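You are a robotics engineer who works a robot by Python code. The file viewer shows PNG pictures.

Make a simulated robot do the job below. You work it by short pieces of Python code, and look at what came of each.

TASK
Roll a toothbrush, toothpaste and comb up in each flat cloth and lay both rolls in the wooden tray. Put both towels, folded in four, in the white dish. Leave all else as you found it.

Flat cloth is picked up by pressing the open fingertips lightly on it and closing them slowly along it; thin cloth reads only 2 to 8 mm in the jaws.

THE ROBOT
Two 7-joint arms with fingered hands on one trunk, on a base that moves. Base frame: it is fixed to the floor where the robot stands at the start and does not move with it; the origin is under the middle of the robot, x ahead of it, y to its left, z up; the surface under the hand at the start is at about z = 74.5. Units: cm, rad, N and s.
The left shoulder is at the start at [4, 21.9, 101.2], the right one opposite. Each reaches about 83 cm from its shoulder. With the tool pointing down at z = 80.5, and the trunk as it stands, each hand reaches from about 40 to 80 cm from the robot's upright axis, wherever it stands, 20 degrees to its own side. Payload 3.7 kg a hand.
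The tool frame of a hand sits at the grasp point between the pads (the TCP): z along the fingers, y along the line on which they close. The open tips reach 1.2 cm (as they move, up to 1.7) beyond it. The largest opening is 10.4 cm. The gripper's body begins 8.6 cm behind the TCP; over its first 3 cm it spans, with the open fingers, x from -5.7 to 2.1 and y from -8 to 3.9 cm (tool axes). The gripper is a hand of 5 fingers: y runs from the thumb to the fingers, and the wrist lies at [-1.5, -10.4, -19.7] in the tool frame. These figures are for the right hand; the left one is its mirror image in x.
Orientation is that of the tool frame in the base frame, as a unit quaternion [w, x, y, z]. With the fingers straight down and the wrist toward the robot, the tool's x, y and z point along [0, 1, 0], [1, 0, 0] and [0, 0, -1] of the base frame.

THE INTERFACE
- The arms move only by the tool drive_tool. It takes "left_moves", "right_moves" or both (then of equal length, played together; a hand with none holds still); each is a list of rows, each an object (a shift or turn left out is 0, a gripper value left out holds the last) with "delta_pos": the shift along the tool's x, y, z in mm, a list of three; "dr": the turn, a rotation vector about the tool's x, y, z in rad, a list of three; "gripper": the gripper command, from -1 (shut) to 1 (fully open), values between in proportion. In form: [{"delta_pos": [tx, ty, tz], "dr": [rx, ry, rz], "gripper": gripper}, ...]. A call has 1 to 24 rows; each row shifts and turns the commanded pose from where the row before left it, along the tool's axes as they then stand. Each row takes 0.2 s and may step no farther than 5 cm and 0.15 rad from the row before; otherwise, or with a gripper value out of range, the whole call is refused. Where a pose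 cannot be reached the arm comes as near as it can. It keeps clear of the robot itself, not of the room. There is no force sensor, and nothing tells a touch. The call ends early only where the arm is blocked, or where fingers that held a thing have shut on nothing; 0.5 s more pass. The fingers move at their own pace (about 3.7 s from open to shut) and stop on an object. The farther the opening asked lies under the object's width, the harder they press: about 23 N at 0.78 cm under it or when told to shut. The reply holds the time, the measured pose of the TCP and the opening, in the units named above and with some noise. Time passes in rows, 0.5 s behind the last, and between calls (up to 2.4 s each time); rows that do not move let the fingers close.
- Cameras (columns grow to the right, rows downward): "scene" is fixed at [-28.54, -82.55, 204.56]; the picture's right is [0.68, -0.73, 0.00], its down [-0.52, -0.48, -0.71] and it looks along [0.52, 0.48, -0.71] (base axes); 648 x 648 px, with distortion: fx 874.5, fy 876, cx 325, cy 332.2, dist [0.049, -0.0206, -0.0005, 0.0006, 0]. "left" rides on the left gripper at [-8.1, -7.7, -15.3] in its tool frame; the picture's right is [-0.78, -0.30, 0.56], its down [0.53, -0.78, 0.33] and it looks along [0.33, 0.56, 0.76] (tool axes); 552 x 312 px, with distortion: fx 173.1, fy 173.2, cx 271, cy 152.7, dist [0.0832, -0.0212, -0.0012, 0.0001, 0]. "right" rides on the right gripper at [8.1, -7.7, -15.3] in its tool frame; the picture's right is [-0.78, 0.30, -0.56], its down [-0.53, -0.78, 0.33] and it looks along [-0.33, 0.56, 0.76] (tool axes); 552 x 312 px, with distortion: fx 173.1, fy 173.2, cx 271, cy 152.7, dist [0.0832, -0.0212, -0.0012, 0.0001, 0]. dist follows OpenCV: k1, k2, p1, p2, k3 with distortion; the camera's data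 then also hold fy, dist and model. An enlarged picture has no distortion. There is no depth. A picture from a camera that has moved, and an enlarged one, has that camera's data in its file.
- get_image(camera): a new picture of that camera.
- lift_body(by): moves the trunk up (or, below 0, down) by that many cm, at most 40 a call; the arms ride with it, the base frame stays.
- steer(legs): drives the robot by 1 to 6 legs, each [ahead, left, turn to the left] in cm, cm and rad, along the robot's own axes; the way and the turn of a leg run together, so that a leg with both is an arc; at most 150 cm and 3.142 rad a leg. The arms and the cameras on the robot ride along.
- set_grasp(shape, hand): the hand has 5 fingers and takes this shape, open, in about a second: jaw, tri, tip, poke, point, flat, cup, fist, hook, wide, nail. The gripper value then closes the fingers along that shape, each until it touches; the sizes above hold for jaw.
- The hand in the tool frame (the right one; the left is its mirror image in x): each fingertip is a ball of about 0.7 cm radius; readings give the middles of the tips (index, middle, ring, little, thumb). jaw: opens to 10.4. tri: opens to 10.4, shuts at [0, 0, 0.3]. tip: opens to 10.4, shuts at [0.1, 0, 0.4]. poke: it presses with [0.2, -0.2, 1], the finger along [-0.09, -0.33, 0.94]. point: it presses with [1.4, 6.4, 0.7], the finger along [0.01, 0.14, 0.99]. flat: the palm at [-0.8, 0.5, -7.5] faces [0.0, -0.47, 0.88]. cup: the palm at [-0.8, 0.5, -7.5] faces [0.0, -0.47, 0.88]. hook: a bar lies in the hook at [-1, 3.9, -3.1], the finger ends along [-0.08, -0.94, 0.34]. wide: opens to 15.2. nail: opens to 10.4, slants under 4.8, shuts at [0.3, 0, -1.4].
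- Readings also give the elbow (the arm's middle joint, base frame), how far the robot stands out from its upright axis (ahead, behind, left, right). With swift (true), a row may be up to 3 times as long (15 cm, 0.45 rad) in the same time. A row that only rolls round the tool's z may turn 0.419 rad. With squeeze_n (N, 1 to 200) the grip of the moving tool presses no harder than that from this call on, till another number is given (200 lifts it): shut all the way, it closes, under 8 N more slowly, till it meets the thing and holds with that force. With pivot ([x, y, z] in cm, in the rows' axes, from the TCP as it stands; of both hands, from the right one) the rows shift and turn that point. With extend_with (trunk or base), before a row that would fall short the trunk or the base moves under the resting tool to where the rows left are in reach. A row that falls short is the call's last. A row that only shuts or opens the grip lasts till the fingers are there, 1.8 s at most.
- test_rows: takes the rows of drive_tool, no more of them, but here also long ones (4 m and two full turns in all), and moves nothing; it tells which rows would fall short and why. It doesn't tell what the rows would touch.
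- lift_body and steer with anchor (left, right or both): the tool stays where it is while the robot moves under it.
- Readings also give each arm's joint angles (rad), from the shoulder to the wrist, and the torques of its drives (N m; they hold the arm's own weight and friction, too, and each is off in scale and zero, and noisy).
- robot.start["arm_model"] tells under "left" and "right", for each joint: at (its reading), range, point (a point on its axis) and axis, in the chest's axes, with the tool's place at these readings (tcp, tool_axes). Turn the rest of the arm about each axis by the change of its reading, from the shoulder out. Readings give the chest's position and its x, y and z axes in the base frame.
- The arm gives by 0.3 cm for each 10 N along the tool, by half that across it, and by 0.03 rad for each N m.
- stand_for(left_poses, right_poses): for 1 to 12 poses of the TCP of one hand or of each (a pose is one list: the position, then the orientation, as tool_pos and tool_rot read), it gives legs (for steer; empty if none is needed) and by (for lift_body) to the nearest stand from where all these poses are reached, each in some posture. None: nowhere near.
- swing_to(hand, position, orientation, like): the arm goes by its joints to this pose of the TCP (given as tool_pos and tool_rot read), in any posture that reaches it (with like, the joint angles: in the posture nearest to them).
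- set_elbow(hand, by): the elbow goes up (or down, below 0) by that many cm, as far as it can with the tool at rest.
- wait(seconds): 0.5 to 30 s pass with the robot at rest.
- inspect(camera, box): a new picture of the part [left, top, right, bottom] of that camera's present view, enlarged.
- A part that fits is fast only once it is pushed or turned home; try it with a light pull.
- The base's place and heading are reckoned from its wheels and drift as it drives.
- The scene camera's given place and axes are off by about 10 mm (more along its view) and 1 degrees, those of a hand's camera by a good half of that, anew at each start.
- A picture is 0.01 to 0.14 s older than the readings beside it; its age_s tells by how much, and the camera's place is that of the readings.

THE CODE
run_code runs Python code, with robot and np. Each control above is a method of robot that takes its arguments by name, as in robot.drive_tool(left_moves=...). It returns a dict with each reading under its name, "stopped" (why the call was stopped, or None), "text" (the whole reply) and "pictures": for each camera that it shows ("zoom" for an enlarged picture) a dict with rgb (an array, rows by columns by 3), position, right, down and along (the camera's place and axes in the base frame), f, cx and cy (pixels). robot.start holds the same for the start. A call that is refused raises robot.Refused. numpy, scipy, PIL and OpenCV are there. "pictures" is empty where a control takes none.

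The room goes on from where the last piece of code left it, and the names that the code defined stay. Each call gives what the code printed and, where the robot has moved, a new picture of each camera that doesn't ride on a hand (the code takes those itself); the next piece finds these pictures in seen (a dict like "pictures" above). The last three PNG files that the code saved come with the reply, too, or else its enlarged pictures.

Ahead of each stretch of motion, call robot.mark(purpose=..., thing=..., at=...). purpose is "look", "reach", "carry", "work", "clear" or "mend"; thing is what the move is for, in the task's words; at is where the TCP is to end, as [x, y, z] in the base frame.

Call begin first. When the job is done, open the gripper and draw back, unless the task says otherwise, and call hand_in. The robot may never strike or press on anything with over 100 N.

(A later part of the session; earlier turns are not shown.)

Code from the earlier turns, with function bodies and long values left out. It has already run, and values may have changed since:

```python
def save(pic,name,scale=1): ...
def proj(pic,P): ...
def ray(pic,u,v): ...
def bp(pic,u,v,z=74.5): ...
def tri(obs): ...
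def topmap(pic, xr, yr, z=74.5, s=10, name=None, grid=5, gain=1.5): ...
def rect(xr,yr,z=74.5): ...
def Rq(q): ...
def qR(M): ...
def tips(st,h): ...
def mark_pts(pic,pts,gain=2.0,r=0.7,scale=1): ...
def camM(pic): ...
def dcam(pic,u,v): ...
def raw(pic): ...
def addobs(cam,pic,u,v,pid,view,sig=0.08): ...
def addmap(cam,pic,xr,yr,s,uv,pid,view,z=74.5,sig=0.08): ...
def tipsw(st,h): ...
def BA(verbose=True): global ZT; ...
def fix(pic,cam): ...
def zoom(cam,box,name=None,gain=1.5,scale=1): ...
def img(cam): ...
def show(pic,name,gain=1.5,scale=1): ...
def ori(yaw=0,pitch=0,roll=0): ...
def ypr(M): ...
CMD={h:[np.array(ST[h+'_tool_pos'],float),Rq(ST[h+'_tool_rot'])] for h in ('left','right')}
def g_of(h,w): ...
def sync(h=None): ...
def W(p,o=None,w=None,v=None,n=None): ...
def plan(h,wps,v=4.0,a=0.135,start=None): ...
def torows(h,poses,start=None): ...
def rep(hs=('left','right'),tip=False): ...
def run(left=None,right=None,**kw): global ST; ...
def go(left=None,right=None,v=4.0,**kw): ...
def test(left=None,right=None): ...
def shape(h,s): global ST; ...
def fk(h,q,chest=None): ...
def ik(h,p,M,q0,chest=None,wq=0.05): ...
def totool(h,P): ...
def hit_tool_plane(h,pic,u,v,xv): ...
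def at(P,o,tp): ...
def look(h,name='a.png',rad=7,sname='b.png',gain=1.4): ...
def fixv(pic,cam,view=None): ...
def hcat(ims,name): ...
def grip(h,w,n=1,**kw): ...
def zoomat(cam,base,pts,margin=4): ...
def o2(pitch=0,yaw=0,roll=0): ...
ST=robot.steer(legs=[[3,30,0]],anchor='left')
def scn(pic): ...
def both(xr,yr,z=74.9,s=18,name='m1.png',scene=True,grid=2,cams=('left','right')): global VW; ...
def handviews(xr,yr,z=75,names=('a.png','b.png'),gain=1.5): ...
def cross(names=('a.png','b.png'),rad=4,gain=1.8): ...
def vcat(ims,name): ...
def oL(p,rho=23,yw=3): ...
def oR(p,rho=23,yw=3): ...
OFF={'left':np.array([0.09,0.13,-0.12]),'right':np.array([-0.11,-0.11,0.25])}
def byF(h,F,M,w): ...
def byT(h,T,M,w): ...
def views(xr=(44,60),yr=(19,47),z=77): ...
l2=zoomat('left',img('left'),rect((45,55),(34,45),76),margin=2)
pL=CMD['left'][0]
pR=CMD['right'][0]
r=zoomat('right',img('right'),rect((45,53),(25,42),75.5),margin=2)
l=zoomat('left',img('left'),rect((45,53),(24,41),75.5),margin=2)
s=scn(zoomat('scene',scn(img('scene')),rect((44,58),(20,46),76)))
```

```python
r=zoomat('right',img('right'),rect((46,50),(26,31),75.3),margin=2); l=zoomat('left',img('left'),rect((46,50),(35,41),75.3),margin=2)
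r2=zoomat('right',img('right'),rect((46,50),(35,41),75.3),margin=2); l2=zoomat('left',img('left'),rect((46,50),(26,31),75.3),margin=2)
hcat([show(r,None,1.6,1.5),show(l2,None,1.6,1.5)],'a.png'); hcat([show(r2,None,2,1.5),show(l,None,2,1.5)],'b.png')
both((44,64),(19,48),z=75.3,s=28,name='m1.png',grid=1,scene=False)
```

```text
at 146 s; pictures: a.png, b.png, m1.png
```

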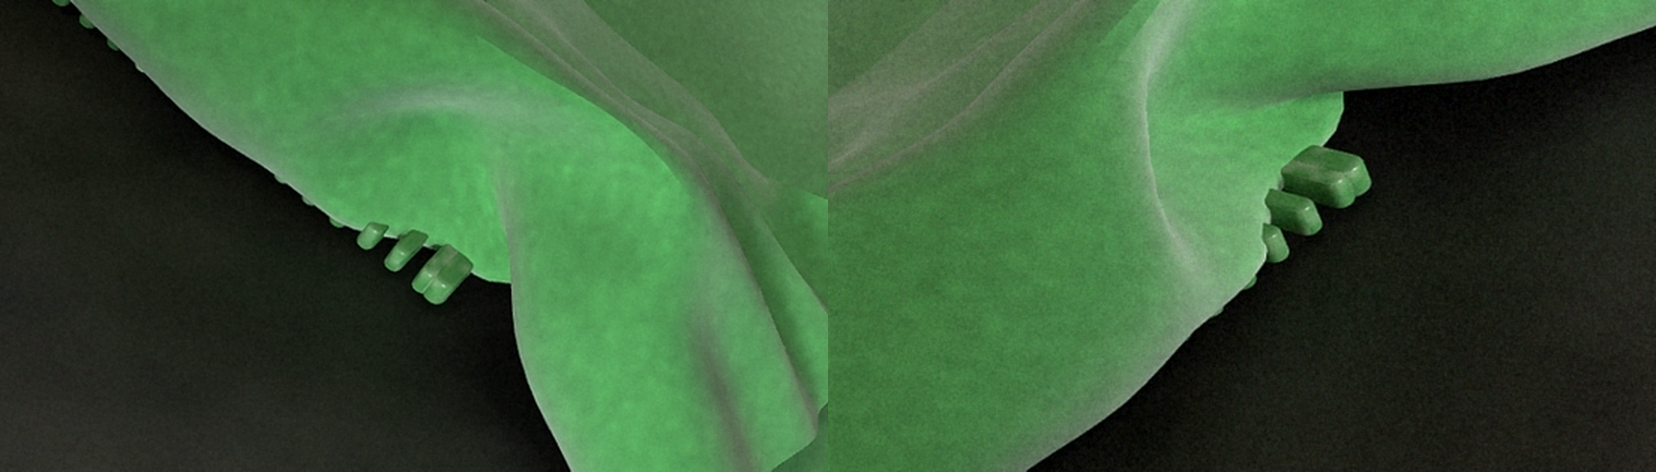

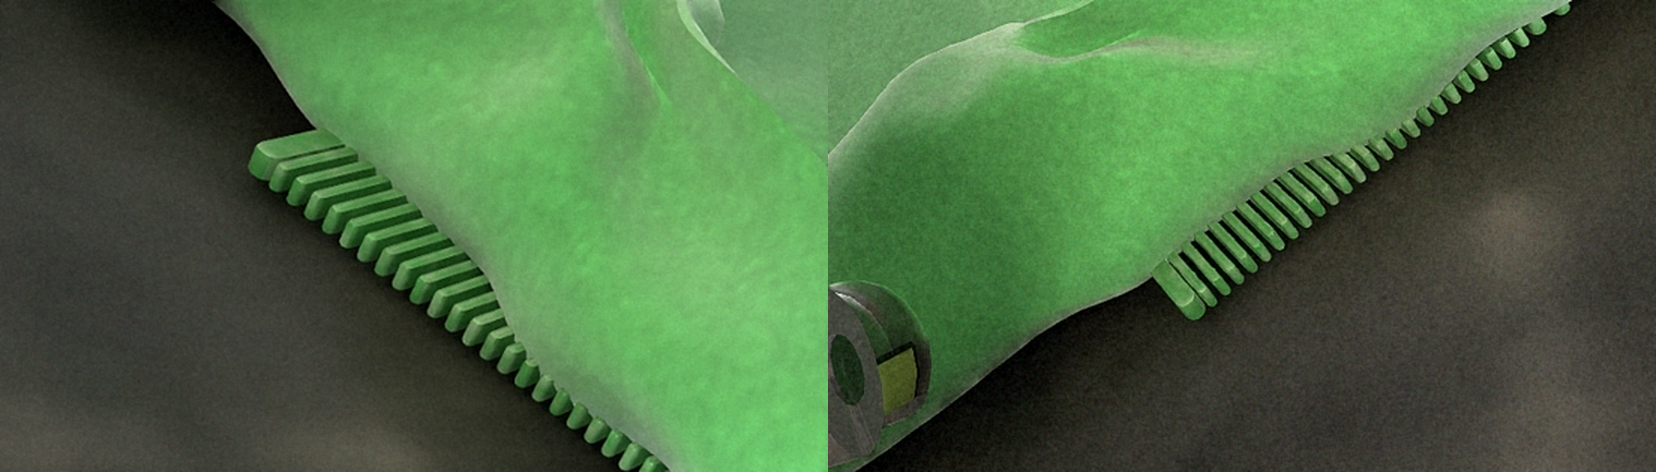

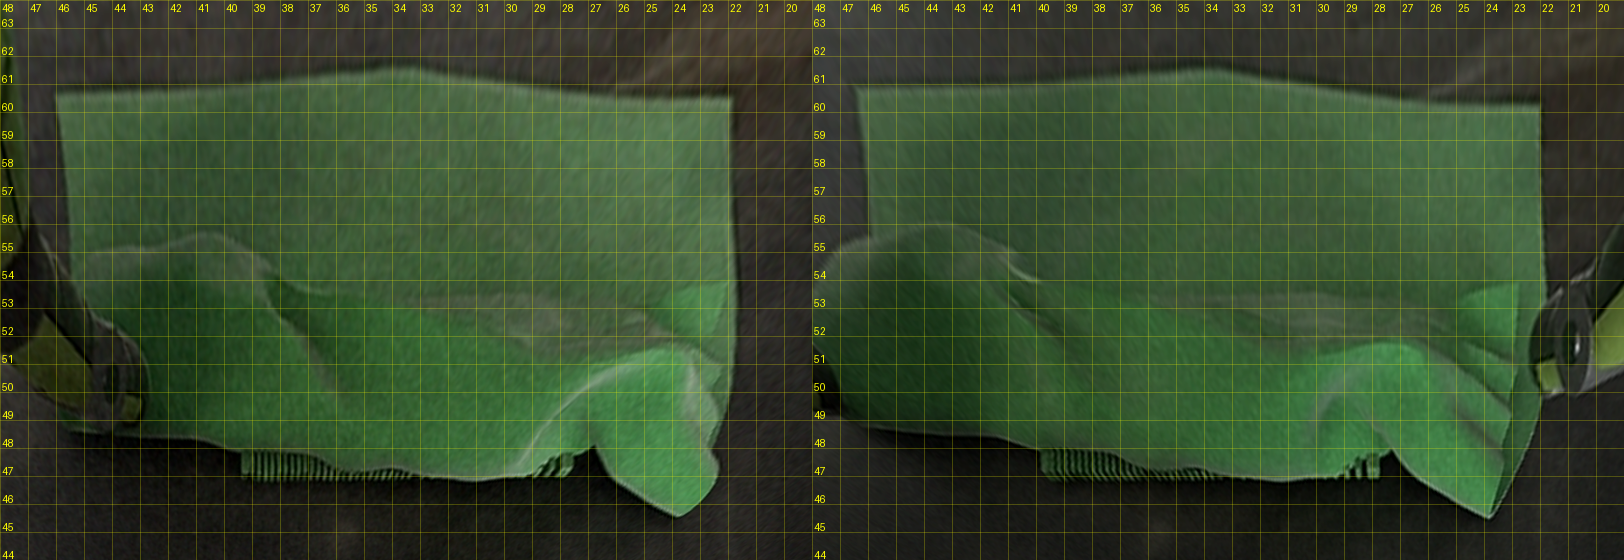

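```python
def oL(p,rho=17,yw=14): return o2(p,-yw,-rho)
def oR(p,rho=17,yw=14): return o2(p,yw,rho)
w0=5.6; zt=75.58
robot.mark(purpose='mend',thing='green comb',at=list(byT('left',(47.2,38.5,zt),oL(-20),w0)))
def thumbs(x,z,p,n,w=None,ww=w0,yl=38.5,yr=28.5):
    return W(byT('left',(x,yl,z),oL(p),ww),oL(p),w=w,n=n),W(byT('right',(x,yr,z),oR(p),ww),oR(p),w=w,n=n)
seq=[thumbs(45.6,77.2,-22,3,w=w0),thumbs(45.8,zt,-20,2),thumbs(47.3,zt,-20,3)]
go(left=[s[0] for s in seq],right=[s[1] for s in seq]); rep()
def tp(): print('L',(tips(ST,'left')[[0,1,4]]+OFF['left']).round(2).tolist(),'R',(tips(ST,'right')[[0,1,4]]+OFF['right']).round(2).tolist())
tp(); l,r,s=views(xr=(44,58),yr=(22,45),z=76)
```

```text
left pos [50.29 37.66 77.49] ypr [-14.7 -23.4 -11.7] w 5.67 err [-0.01  0.04  0.12] elb [24.5, 74.4, 87.51]
   q [0.881, 0.845, -1.182, 2.231, 0.272, -1.019, 1.23] tq [11.5, 3.45, 5.43, 0.71, -0.63, 0.4, -0.14]
right pos [50.53 29.53 77.11] ypr [ 14.5 -23.3  11.7] w 5.5 err [0.03 0.17 0.11] elb [28.09, -7.71, 83.81]
   q [0.857, 0.579, -1.18, 2.149, 0.178, -1.189, 1.21] tq [15.96, 1.36, 5.44, 3.66, -0.93, 0.77, 0.11]
t 148.0 stopped None
L [[53.39, 35.95, 78.47], [53.94, 37.68, 78.26], [47.29, 38.57, 75.7]] R [[53.38, 31.22, 78.54], [53.92, 29.5, 78.22], [47.28, 28.72, 75.63]]
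at 148 s; pictures: scene, a.png, b.png, c.png
```

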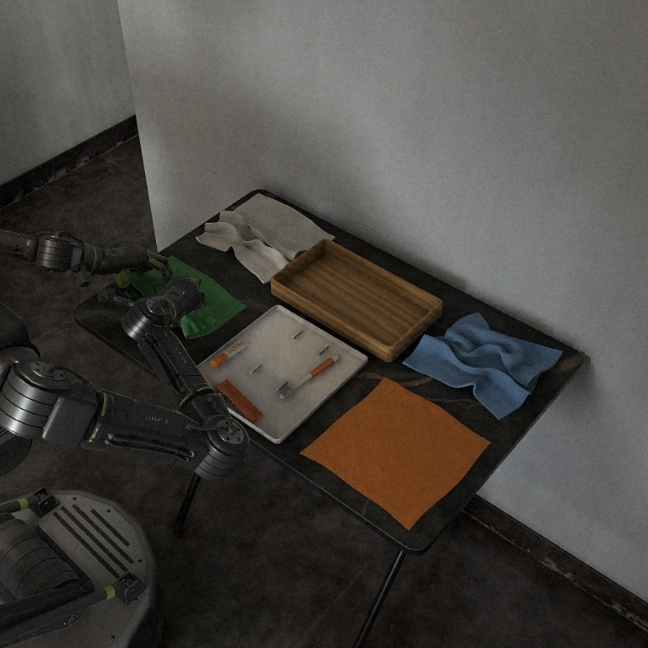

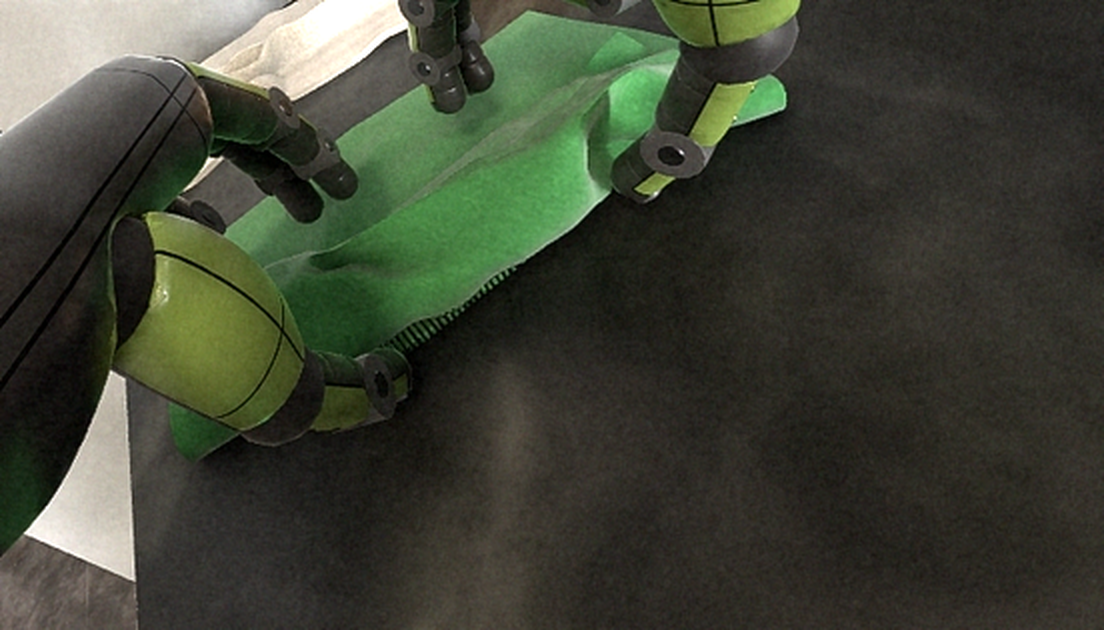

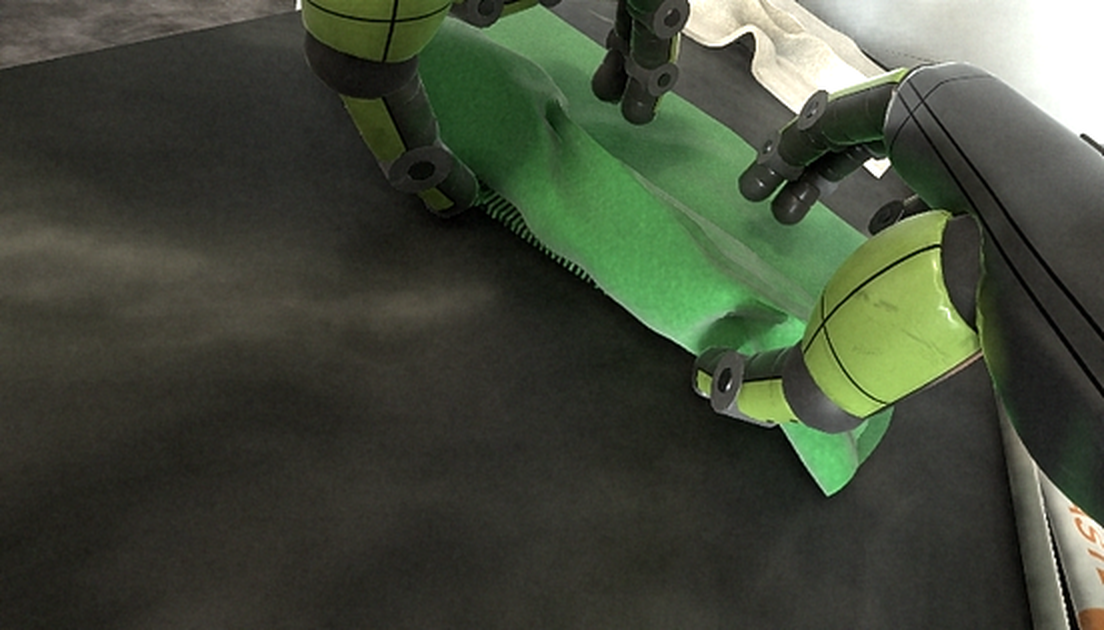

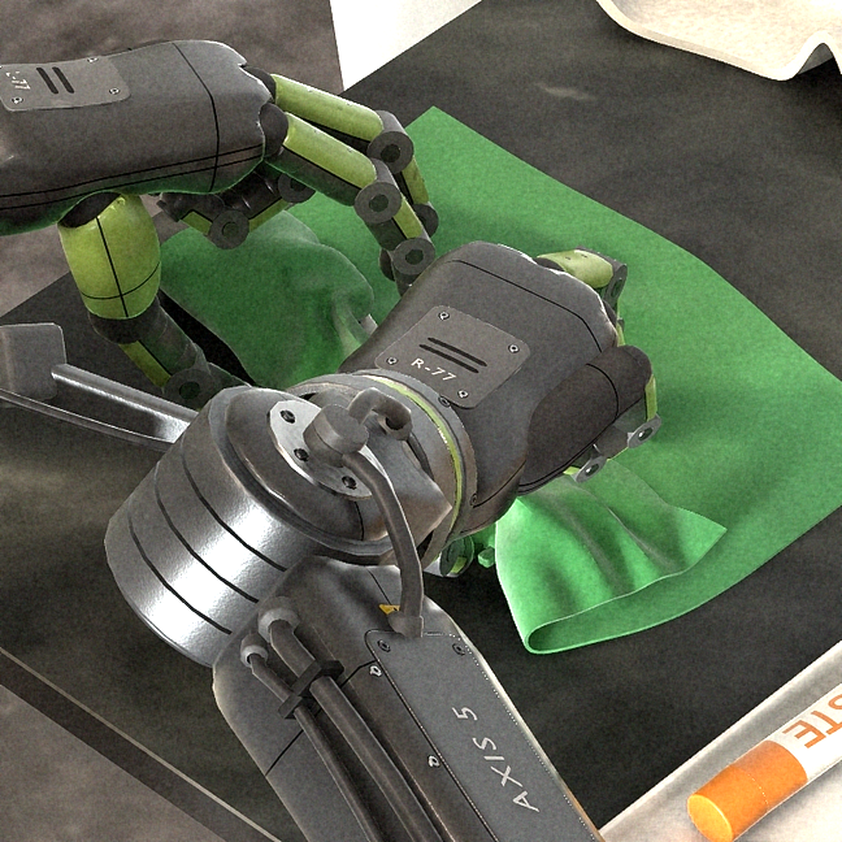

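```python
robot.mark(purpose='work',thing='green cloth',at=list(byT('left',(47.5,38.5,zt),oL(-7),w0)))
seq=[thumbs(47.6,zt,-7,3)]
go(left=[s[0] for s in seq],right=[s[1] for s in seq]); tp()
go(left=[W(None,w=0,n=4)],right=[W(None,w=0,n=4)],squeeze_n=3); rep(tip=True); tp()
l,r,s=views(xr=(44,58),yr=(22,45),z=76)
```

```text
L [[54.26, 35.98, 77.06], [54.74, 37.71, 76.72], [47.68, 38.58, 75.72]] R [[54.17, 31.22, 77.18], [54.62, 29.5, 76.76], [47.57, 28.71, 75.72]]
left pos [50.94 37.59 76.97] ypr [-13.6 -11.  -15.1] w 1.16 err [ 0.04 -0.03  0.34] elb [26.8, 73.7, 89.7]
   q [1.023, 0.813, -1.201, 2.112, 0.635, -1.059, 1.148] tq [10.8, 2.89, 4.39, 0.23, -0.33, -0.05, -0.19]
   tips [[-0.87, -0.11, 0.3], [0.81, 0.56, 0.42], [2.51, -0.64, -5.95], [3.62, -0.74, -6.61], [-0.13, -2.78, 0.28]]
right pos [51.07 29.52 76.81] ypr [ 13.6 -11.2  15. ] w 0.68 err [-0.03  0.16  0.55] elb [30.0, -6.9, 85.5]
   q [0.946, 0.55, -1.127, 2.04, 0.504, -1.237, 1.145] tq [13.68, 1.18, 2.78, 2.04, 0.0, -0.16, 0.07]
   tips [[0.78, -0.45, 0.18], [-0.82, 0.52, 0.52], [-2.47, -0.57, -6.15], [-3.54, -0.74, -6.65], [0.08, -3.16, 0.45]]
t 152.6 stopped None
L [[50.72, 36.85, 76.77], [51.84, 38.22, 76.35], [48.38, 38.16, 76.09]] R [[50.34, 30.08, 77.0], [51.75, 28.92, 76.46], [47.98, 28.89, 76.04]]
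at 156 s; pictures: scene, a.png, b.png, c.png
```

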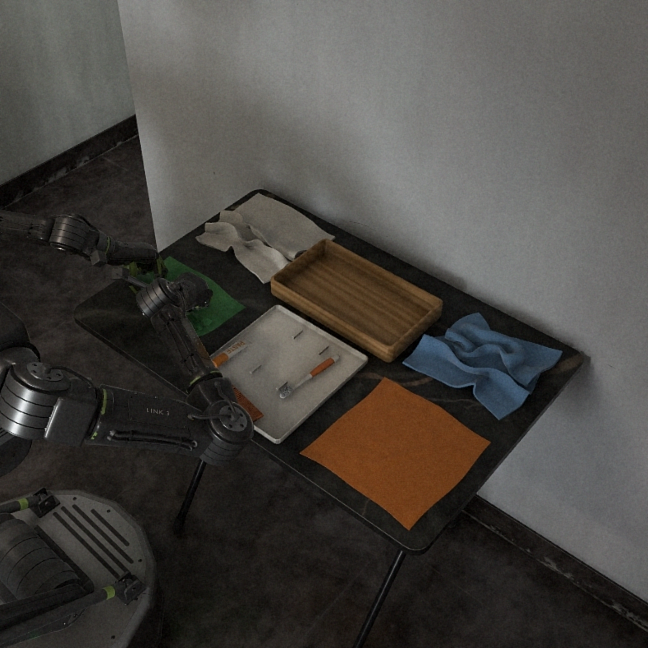

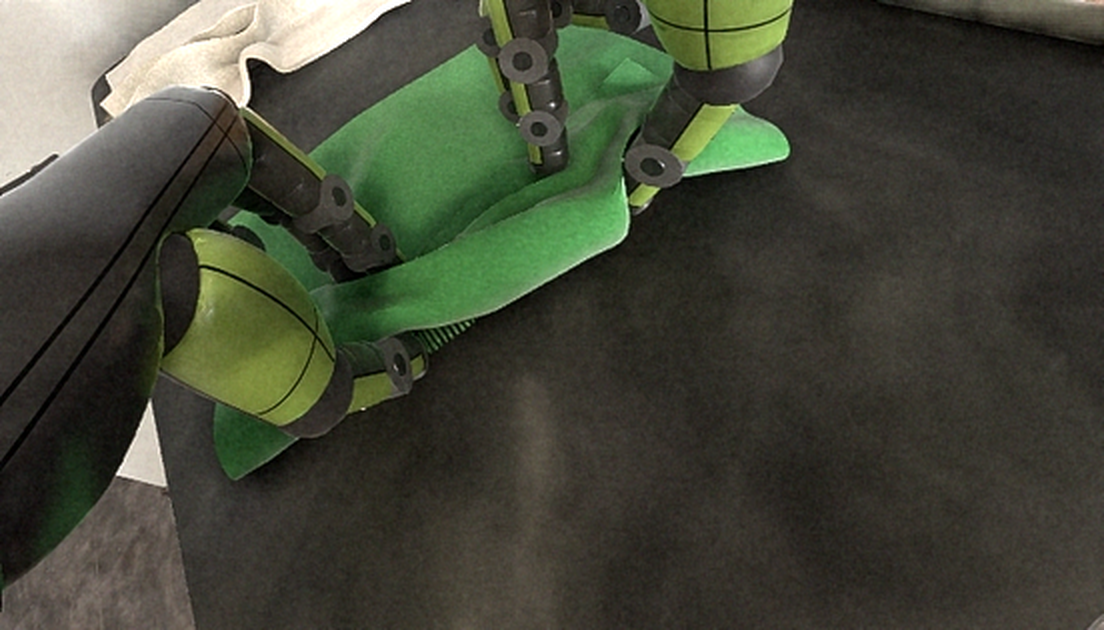

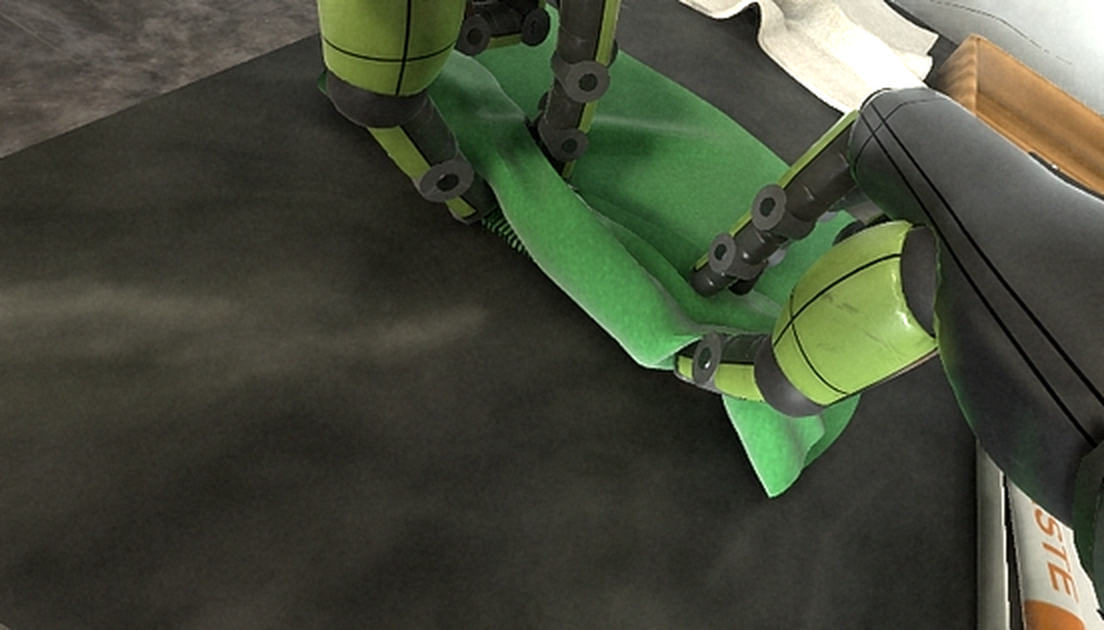

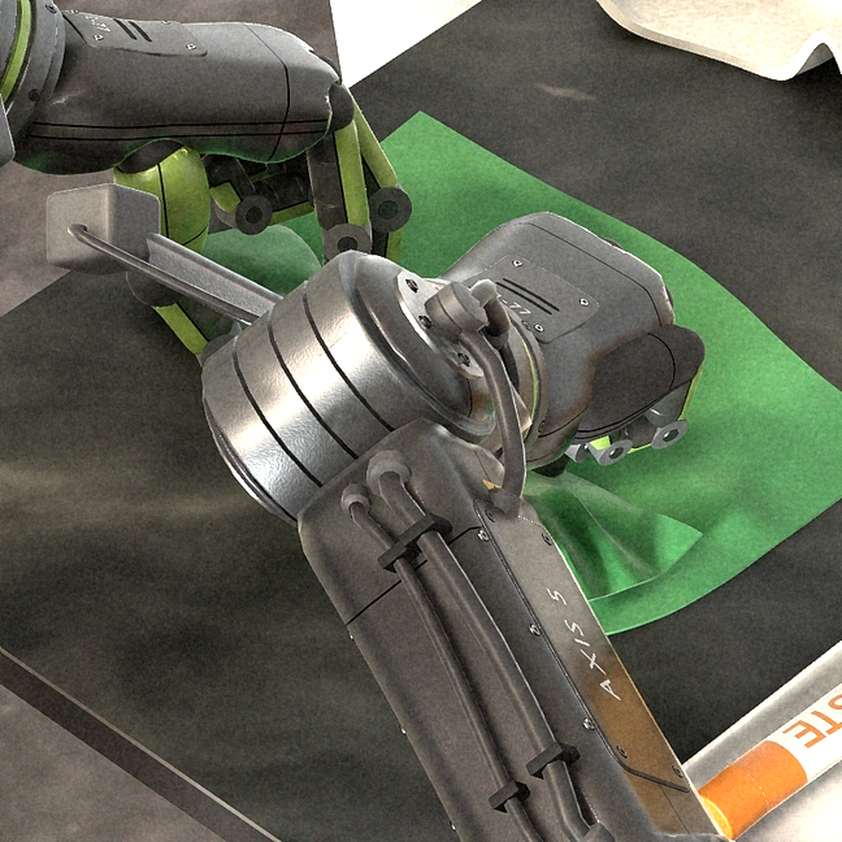

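```python
robot.mark(purpose='mend',thing='green cloth',at=[51.5,37.7,79.5])
pL=CMD['left'][0]; pR=CMD['right'][0]
go(left=[W(pL+[0,0,0.5],w=5.6,n=3),W(pL+[0,0,0.6],n=3),W(pL+[0.8,0.2,3.6],oL(10),n=3)],right=[W(pR+[0,0,0.7],w=5.6,n=3),W(pR+[0,0,0.8],n=3),W(pR+[0.8,-0.2,3.6],oR(10),n=3)]); rep(); tp()
l,r,s=views(xr=(45,58),yr=(22,45),z=76)
vcat([topmap(fixv(l,'left'),(45,57),(19,48),z=76,s=36,grid=1,gain=1.5),topmap(fixv(r,'right'),(45,57),(19,48),z=76,s=36,grid=1,gain=1.5)],'c.png'); print(l['position'],r['position'])
```

```text
left pos [51.7  37.88 80.26] ypr [-13.6   5.4 -18.8] w 5.62 err [0.   0.06 0.03] elb [30.1, 71.91, 92.88]
   q [1.201, 0.737, -1.152, 1.911, 1.117, -1.232, 0.991] tq [15.21, 1.75, 6.74, 0.69, -0.41, 0.63, -0.03]
right pos [51.88 29.4  79.96] ypr [13.4  5.9 18.9] w 5.64 err [-0.02  0.24  0.1 ] elb [33.1, -5.09, 89.21]
   q [1.112, 0.482, -1.047, 1.838, 0.951, -1.386, 1.047] tq [20.57, -0.64, 6.13, 2.59, -0.29, 0.74, 0.13]
t 159.0 stopped None
L [[54.85, 36.16, 79.79], [55.25, 37.84, 79.12], [48.24, 38.74, 80.22]] R [[54.86, 30.98, 79.83], [55.21, 29.43, 79.18], [48.2, 28.55, 80.32]]
[45.234 36.616 97.507] [44.743 30.96  98.18 ]
at 159 s; pictures: scene, a.png, b.png, c.png
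```

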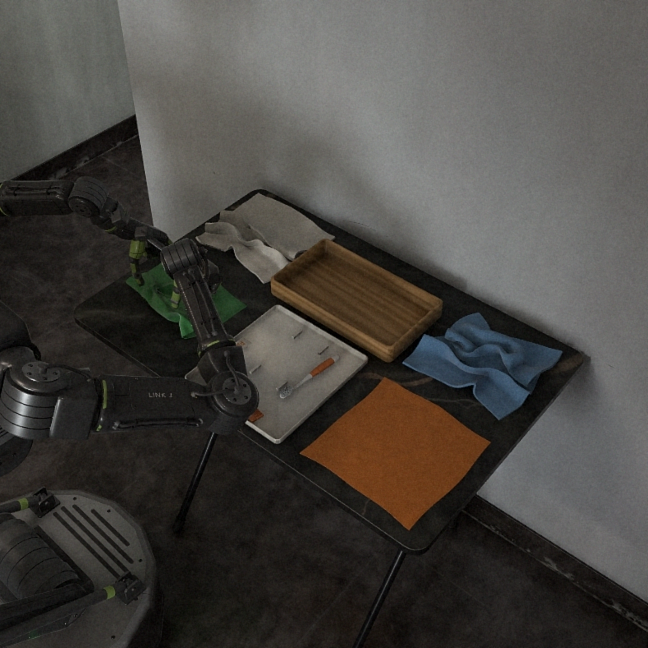

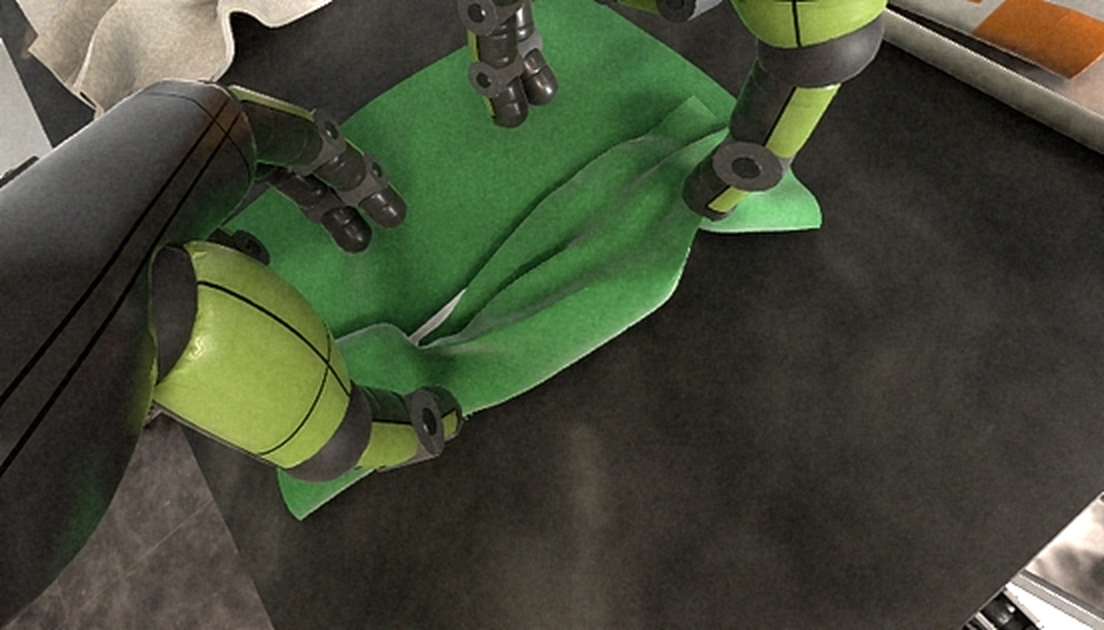

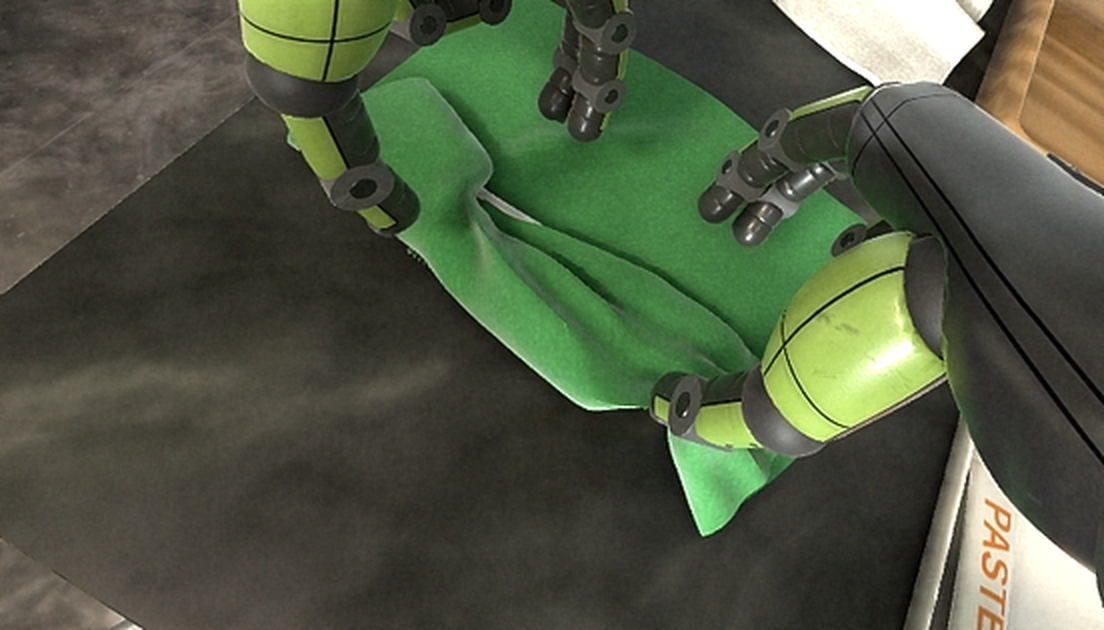

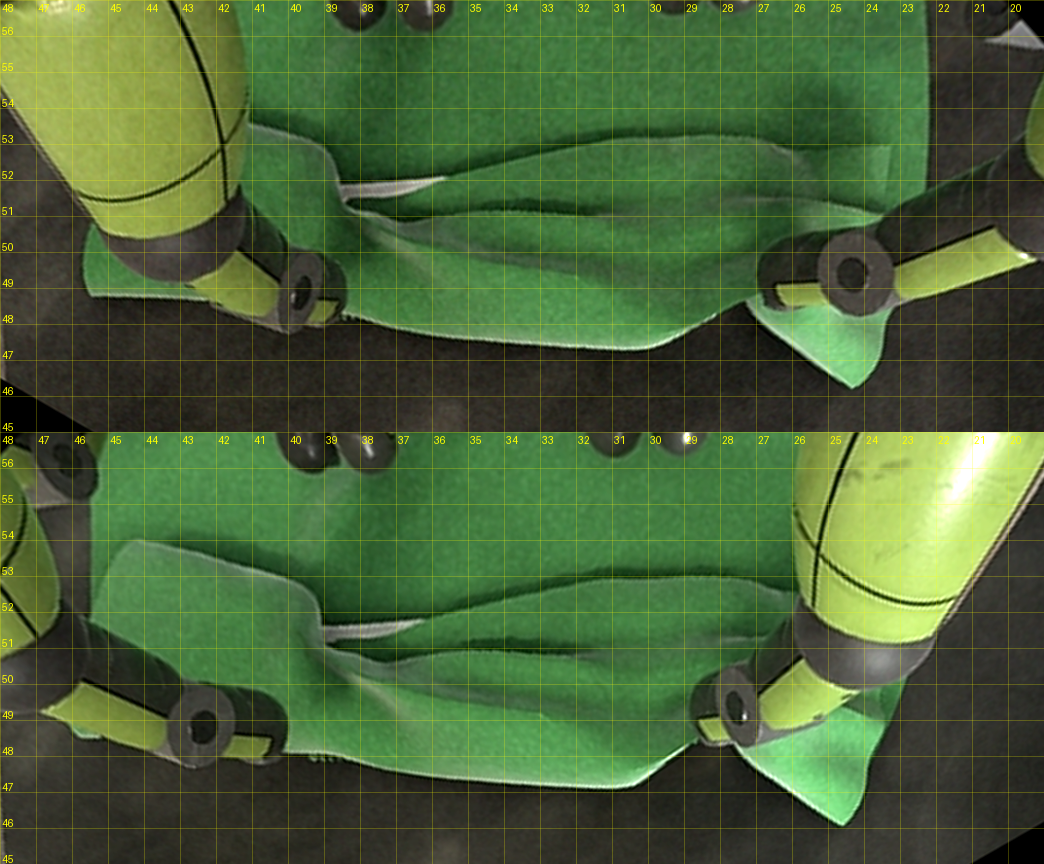

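```python
robot.mark(purpose='reach',thing='green cloth',at=[50.3,31.8,76.3])
shape('left','jaw')
w0=6.8; F=(54.4,32.3,75.85); M=o2(-1)
tg=np.array([54.4-w0/2-0.72,31.7,75.85+0.4+0.12-0.07])
go(left=[W((51,36,81),o2(4,-8,-10),w=w0,n=3),W(tg+[0,0,3.2],M,n=4),W(tg,n=4)],right=[W((51,20,83),o2(5,15,10),n=3),W((50,14,84),o2(0,20,0),n=3)]); rep(tip=True)
print((tips(ST,'left')+OFF['left']).round(2).tolist())
l,r,s=views(xr=(45,58),yr=(22,45),z=76)
```

```text
left pos [50.31 31.77 76.27] ypr [ 0.3 -1.  -0. ] w 6.84 err [ 0.03  0.07 -0.03] elb [35.5, 62.21, 92.5]
   q [1.264, 0.391, -1.41, 1.936, 0.653, -1.639, 1.438] tq [15.55, -0.05, 6.31, 0.53, -0.83, 0.09, -0.04]
   tips [[-0.57, 4.07, 0.41], [1.16, 4.16, 0.36], [2.67, 4.17, 0.11], [4.34, 4.32, -1.3], [-0.05, -4.27, 0.37]]
right pos [50.04 14.26 84.07] ypr [20.  -0.1  0.1] w 5.64 err [0.04 0.26 0.07] elb [27.4, -14.8, 93.5]
   q [1.161, 0.855, -0.974, 2.1, 1.023, -1.466, 0.735] tq [16.73, 1.83, 5.68, 1.0, -0.61, 0.71, 0.21]
   tips [[0.87, 3.42, 0.33], [-0.85, 3.47, 0.43], [-2.47, -0.72, -5.62], [-3.61, -0.83, -6.18], [0.02, -3.64, 0.29]]
t 164.0 stopped None
[[54.48, 31.35, 75.81], [54.56, 33.08, 75.86], [54.56, 34.59, 76.11], [54.67, 36.26, 77.52], [46.14, 31.83, 75.71]]
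at 164 s; pictures: scene, a.png, b.png, c.png
```

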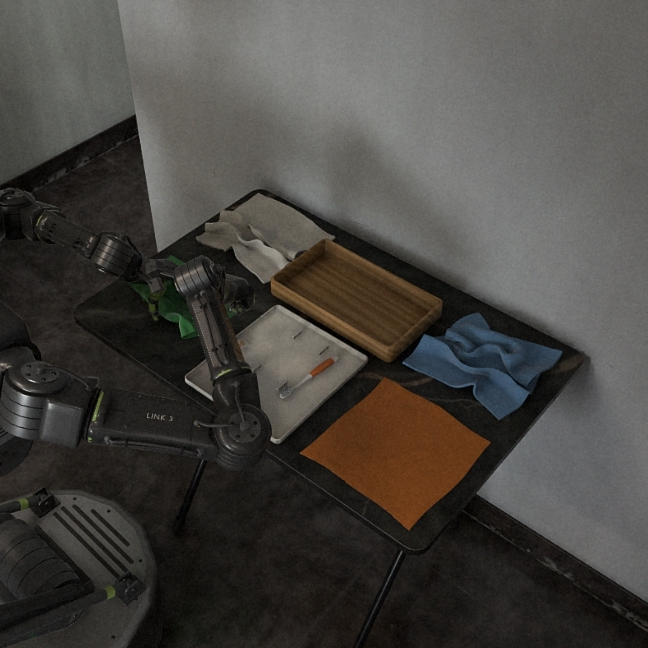

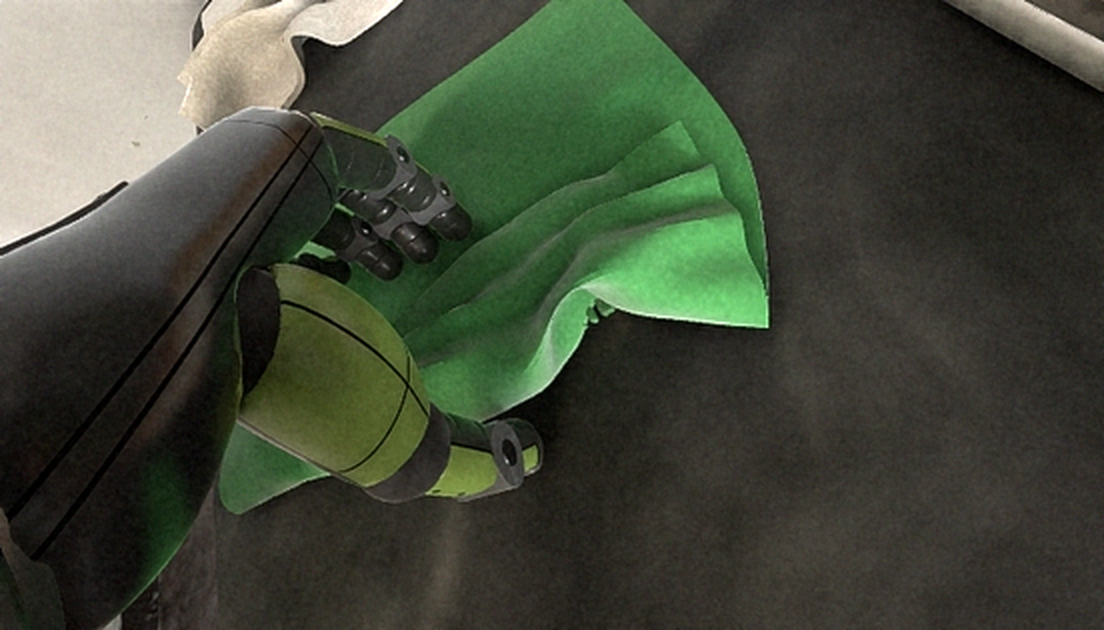

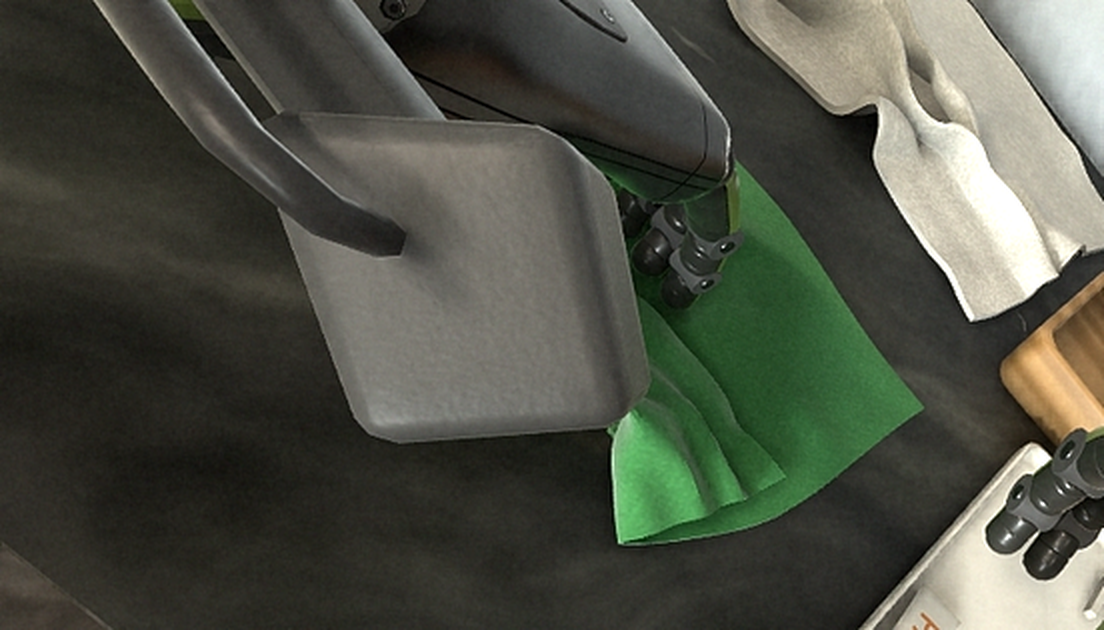

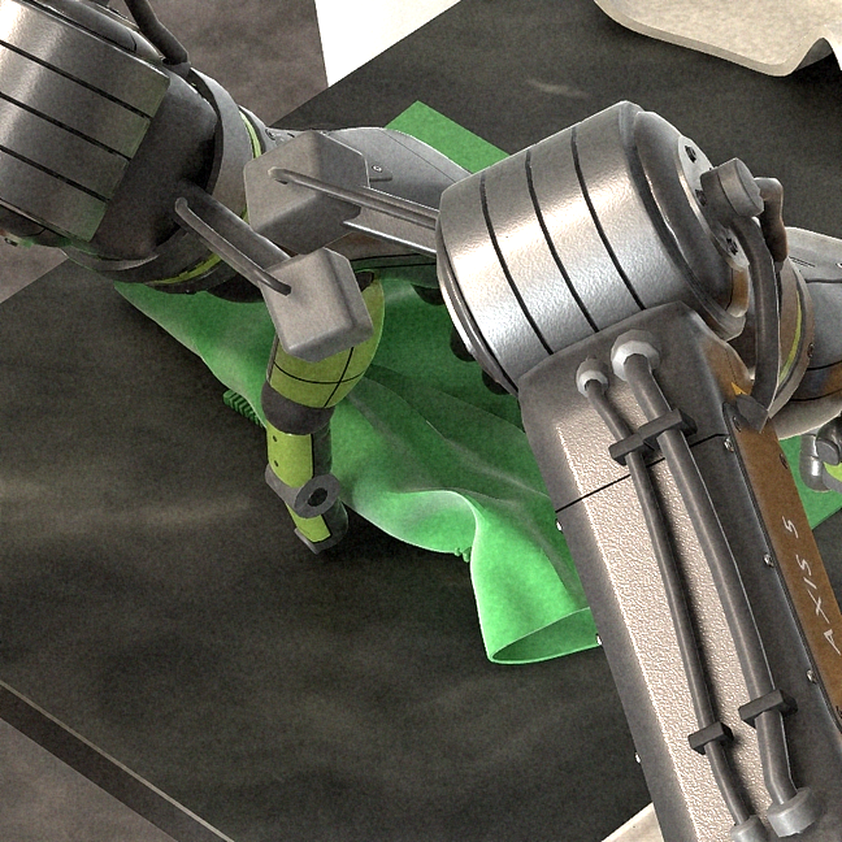

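```python
robot.mark(purpose='work',thing='green cloth',at=list(CMD['left'][0]))
go(left=[W(CMD['left'][0]+[0,0,-0.05],w=4.2,n=7)],right=[W((49,4,85),o2(0,20,0),n=5)],squeeze_n=4); rep(['left'],tip=True)
print((tips(ST,'left')+OFF['left']).round(2).tolist())
l,r,s=views(xr=(45,58),yr=(22,45),z=76)
```

```text
left pos [50.33 31.78 76.27] ypr [ 0.3 -1.  -0. ] w 3.8 err [0.05 0.08 0.02] elb [35.5, 62.21, 92.39]
   q [1.264, 0.391, -1.41, 1.936, 0.653, -1.637, 1.438] tq [15.86, -0.46, 6.44, 0.67, -0.78, -0.03, 0.0]
   tips [[-0.59, 2.5, 0.39], [1.01, 2.68, 0.41], [2.63, 2.25, -0.03], [4.36, 2.4, -1.2], [-0.04, -2.52, 0.32]]
t 165.6 stopped None
[[52.93, 31.33, 75.8], [53.1, 32.94, 75.79], [52.65, 34.55, 76.22], [52.77, 36.28, 77.39], [47.91, 31.86, 75.79]]
at 169 s; pictures: scene, a.png, b.png, c.png
```

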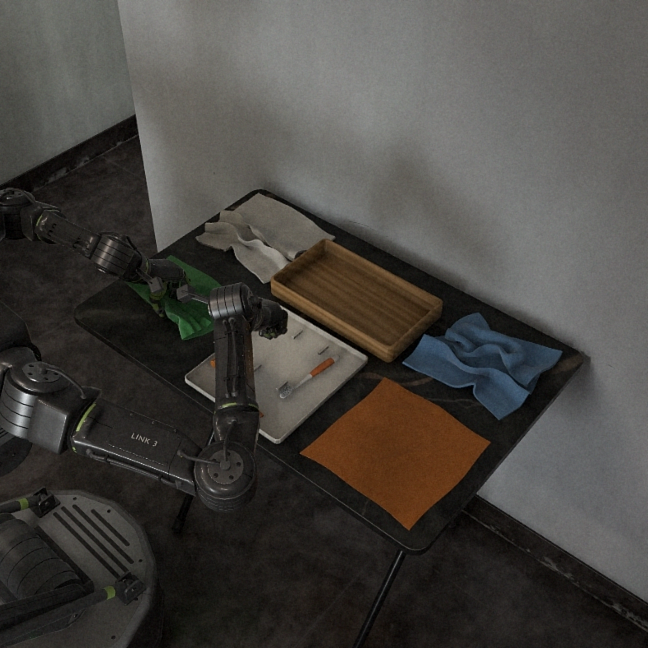

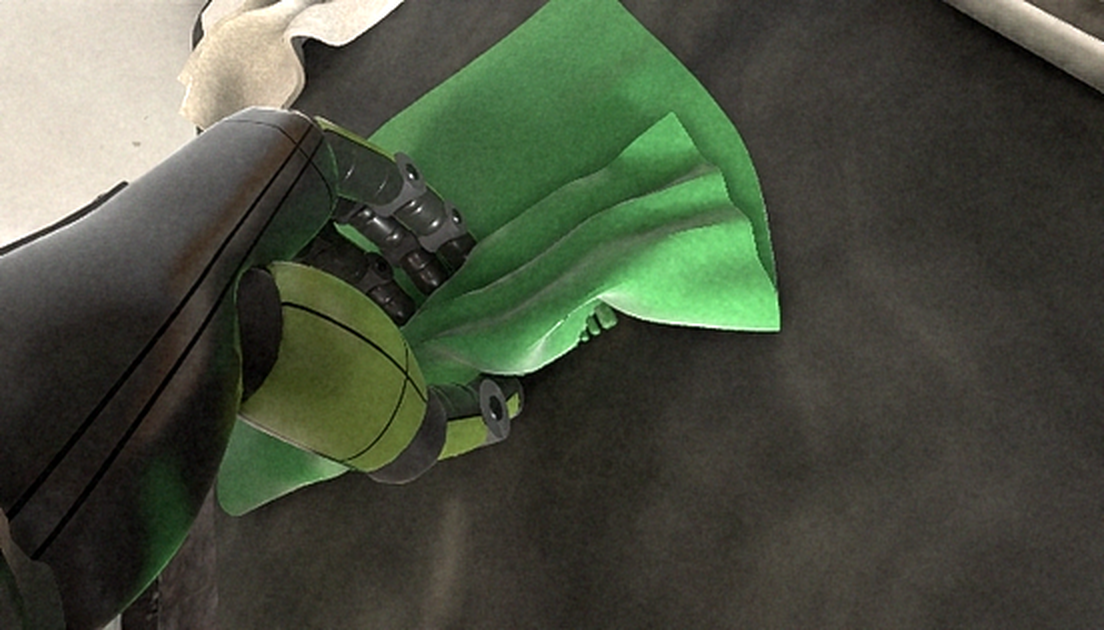

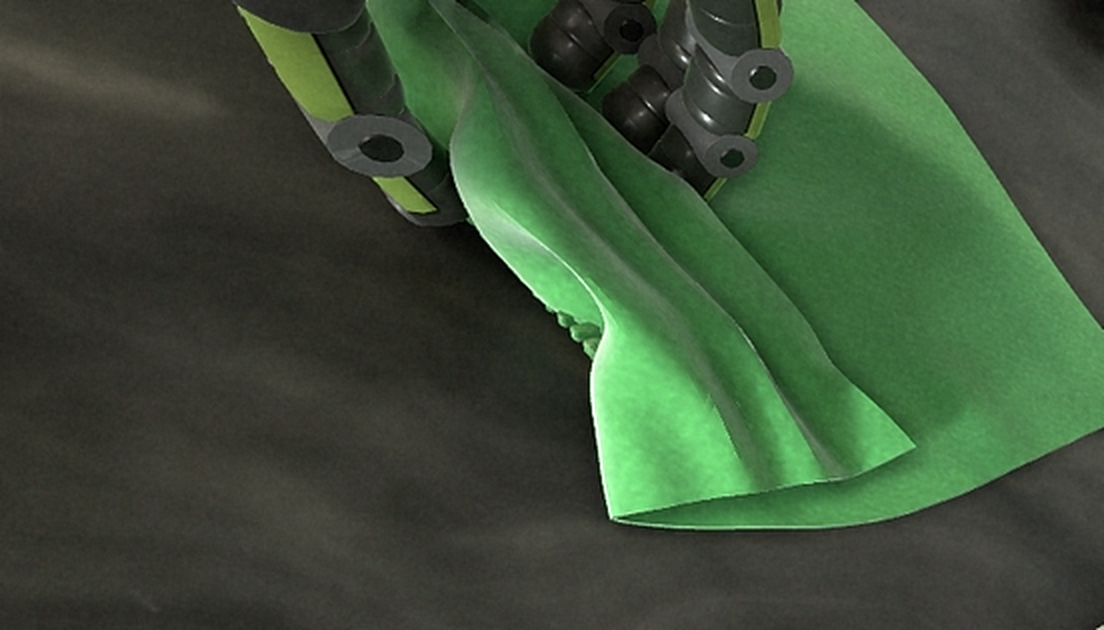

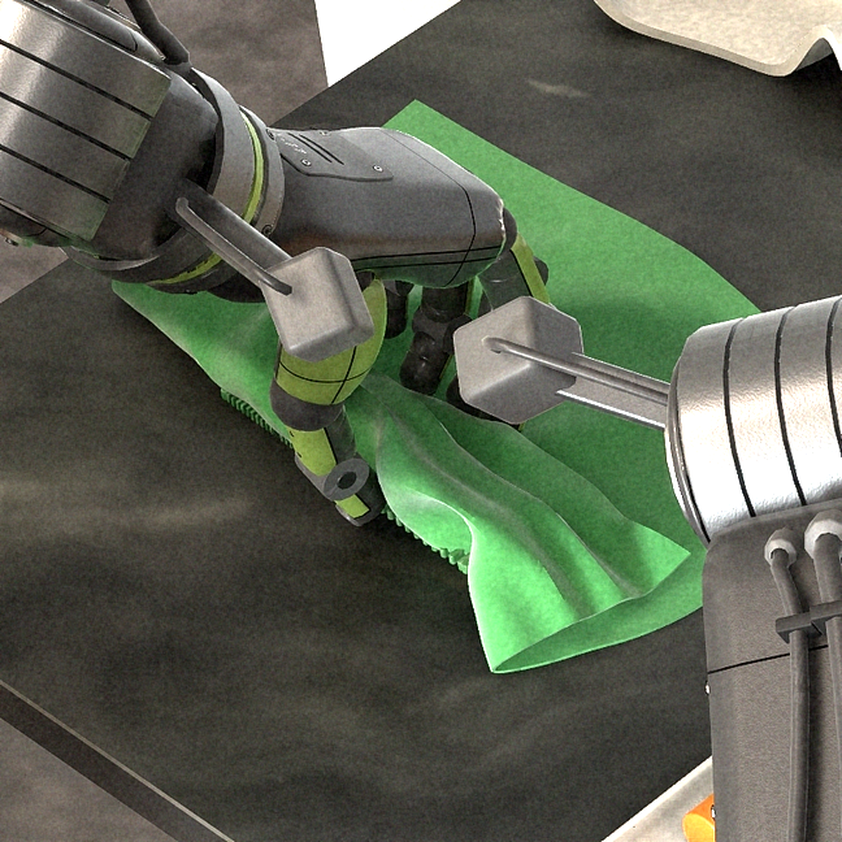

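```python
fl=np.array([0.2,2.6,0.4]); F0=CMD['left'][0]+CMD['left'][1]@fl
wps=[]
for p_,dx,dz in ((20,-0.8,0.2),(43,-2.2,0.35),(66,-3.8,0.5)):
    M=o2(p_); wps.append(W(F0+[dx,0,dz]-M@fl,M))
test(left=wps)
```

```text
every row is in reach
left fingertips at the last pose, as now bent (base frame): [[49.1, 31.2, 76.5], [49.1, 32.9, 76.4], [49.3, 34.5, 77.0], [50.4, 36.1, 77.4], [47.1, 31.8, 81.2]]
at 173 s; pictures: scene
```

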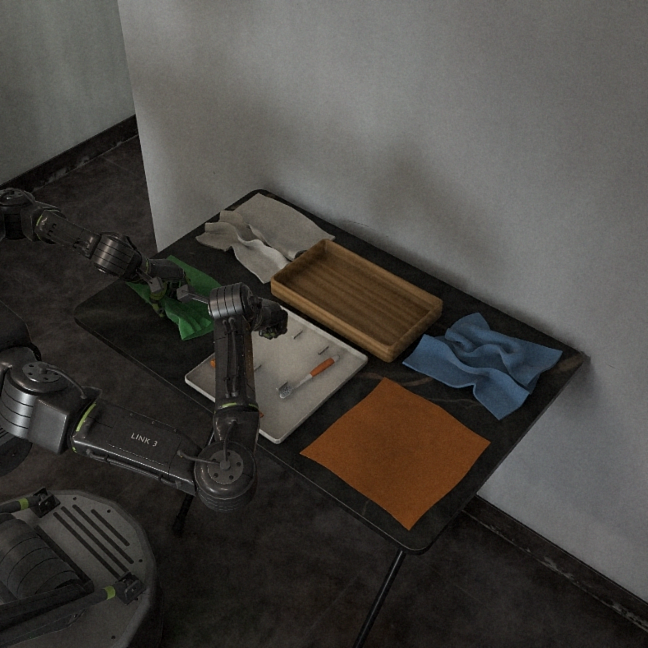

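```python
robot.mark(purpose='work',thing='green cloth',at=list(wps[-1]['p']))
go(left=[W(None,w=3.2,n=2)]+wps,squeeze_n=4); rep(['left'],tip=True)
print((tips(ST,'left')+OFF['left']).round(2).tolist())
l,r,s=views(xr=(42,57),yr=(22,45),z=77)
```

```text
left pos [48.44 31.75 78.94] ypr [-0.4 66.2 -0.4] w 3.0 err [0.05 0.05 0.01] elb [38.2, 50.5, 97.29]
   q [1.438, 0.017, -1.429, 0.716, 1.723, -1.944, 0.75] tq [20.35, 0.05, 4.1, 0.18, 0.27, -0.4, 0.01]
   tips [[-0.59, 2.25, 0.43], [1.09, 2.32, 0.41], [2.74, 2.27, -0.04], [4.2, 2.52, -1.13], [0.07, -2.39, 0.33]]
t 175.8 stopped None
[[49.05, 31.28, 76.59], [49.09, 32.96, 76.53], [49.48, 34.61, 76.75], [50.58, 36.07, 76.96], [47.26, 31.96, 80.87]]
at 176 s; pictures: scene, a.png, b.png, c.png
```

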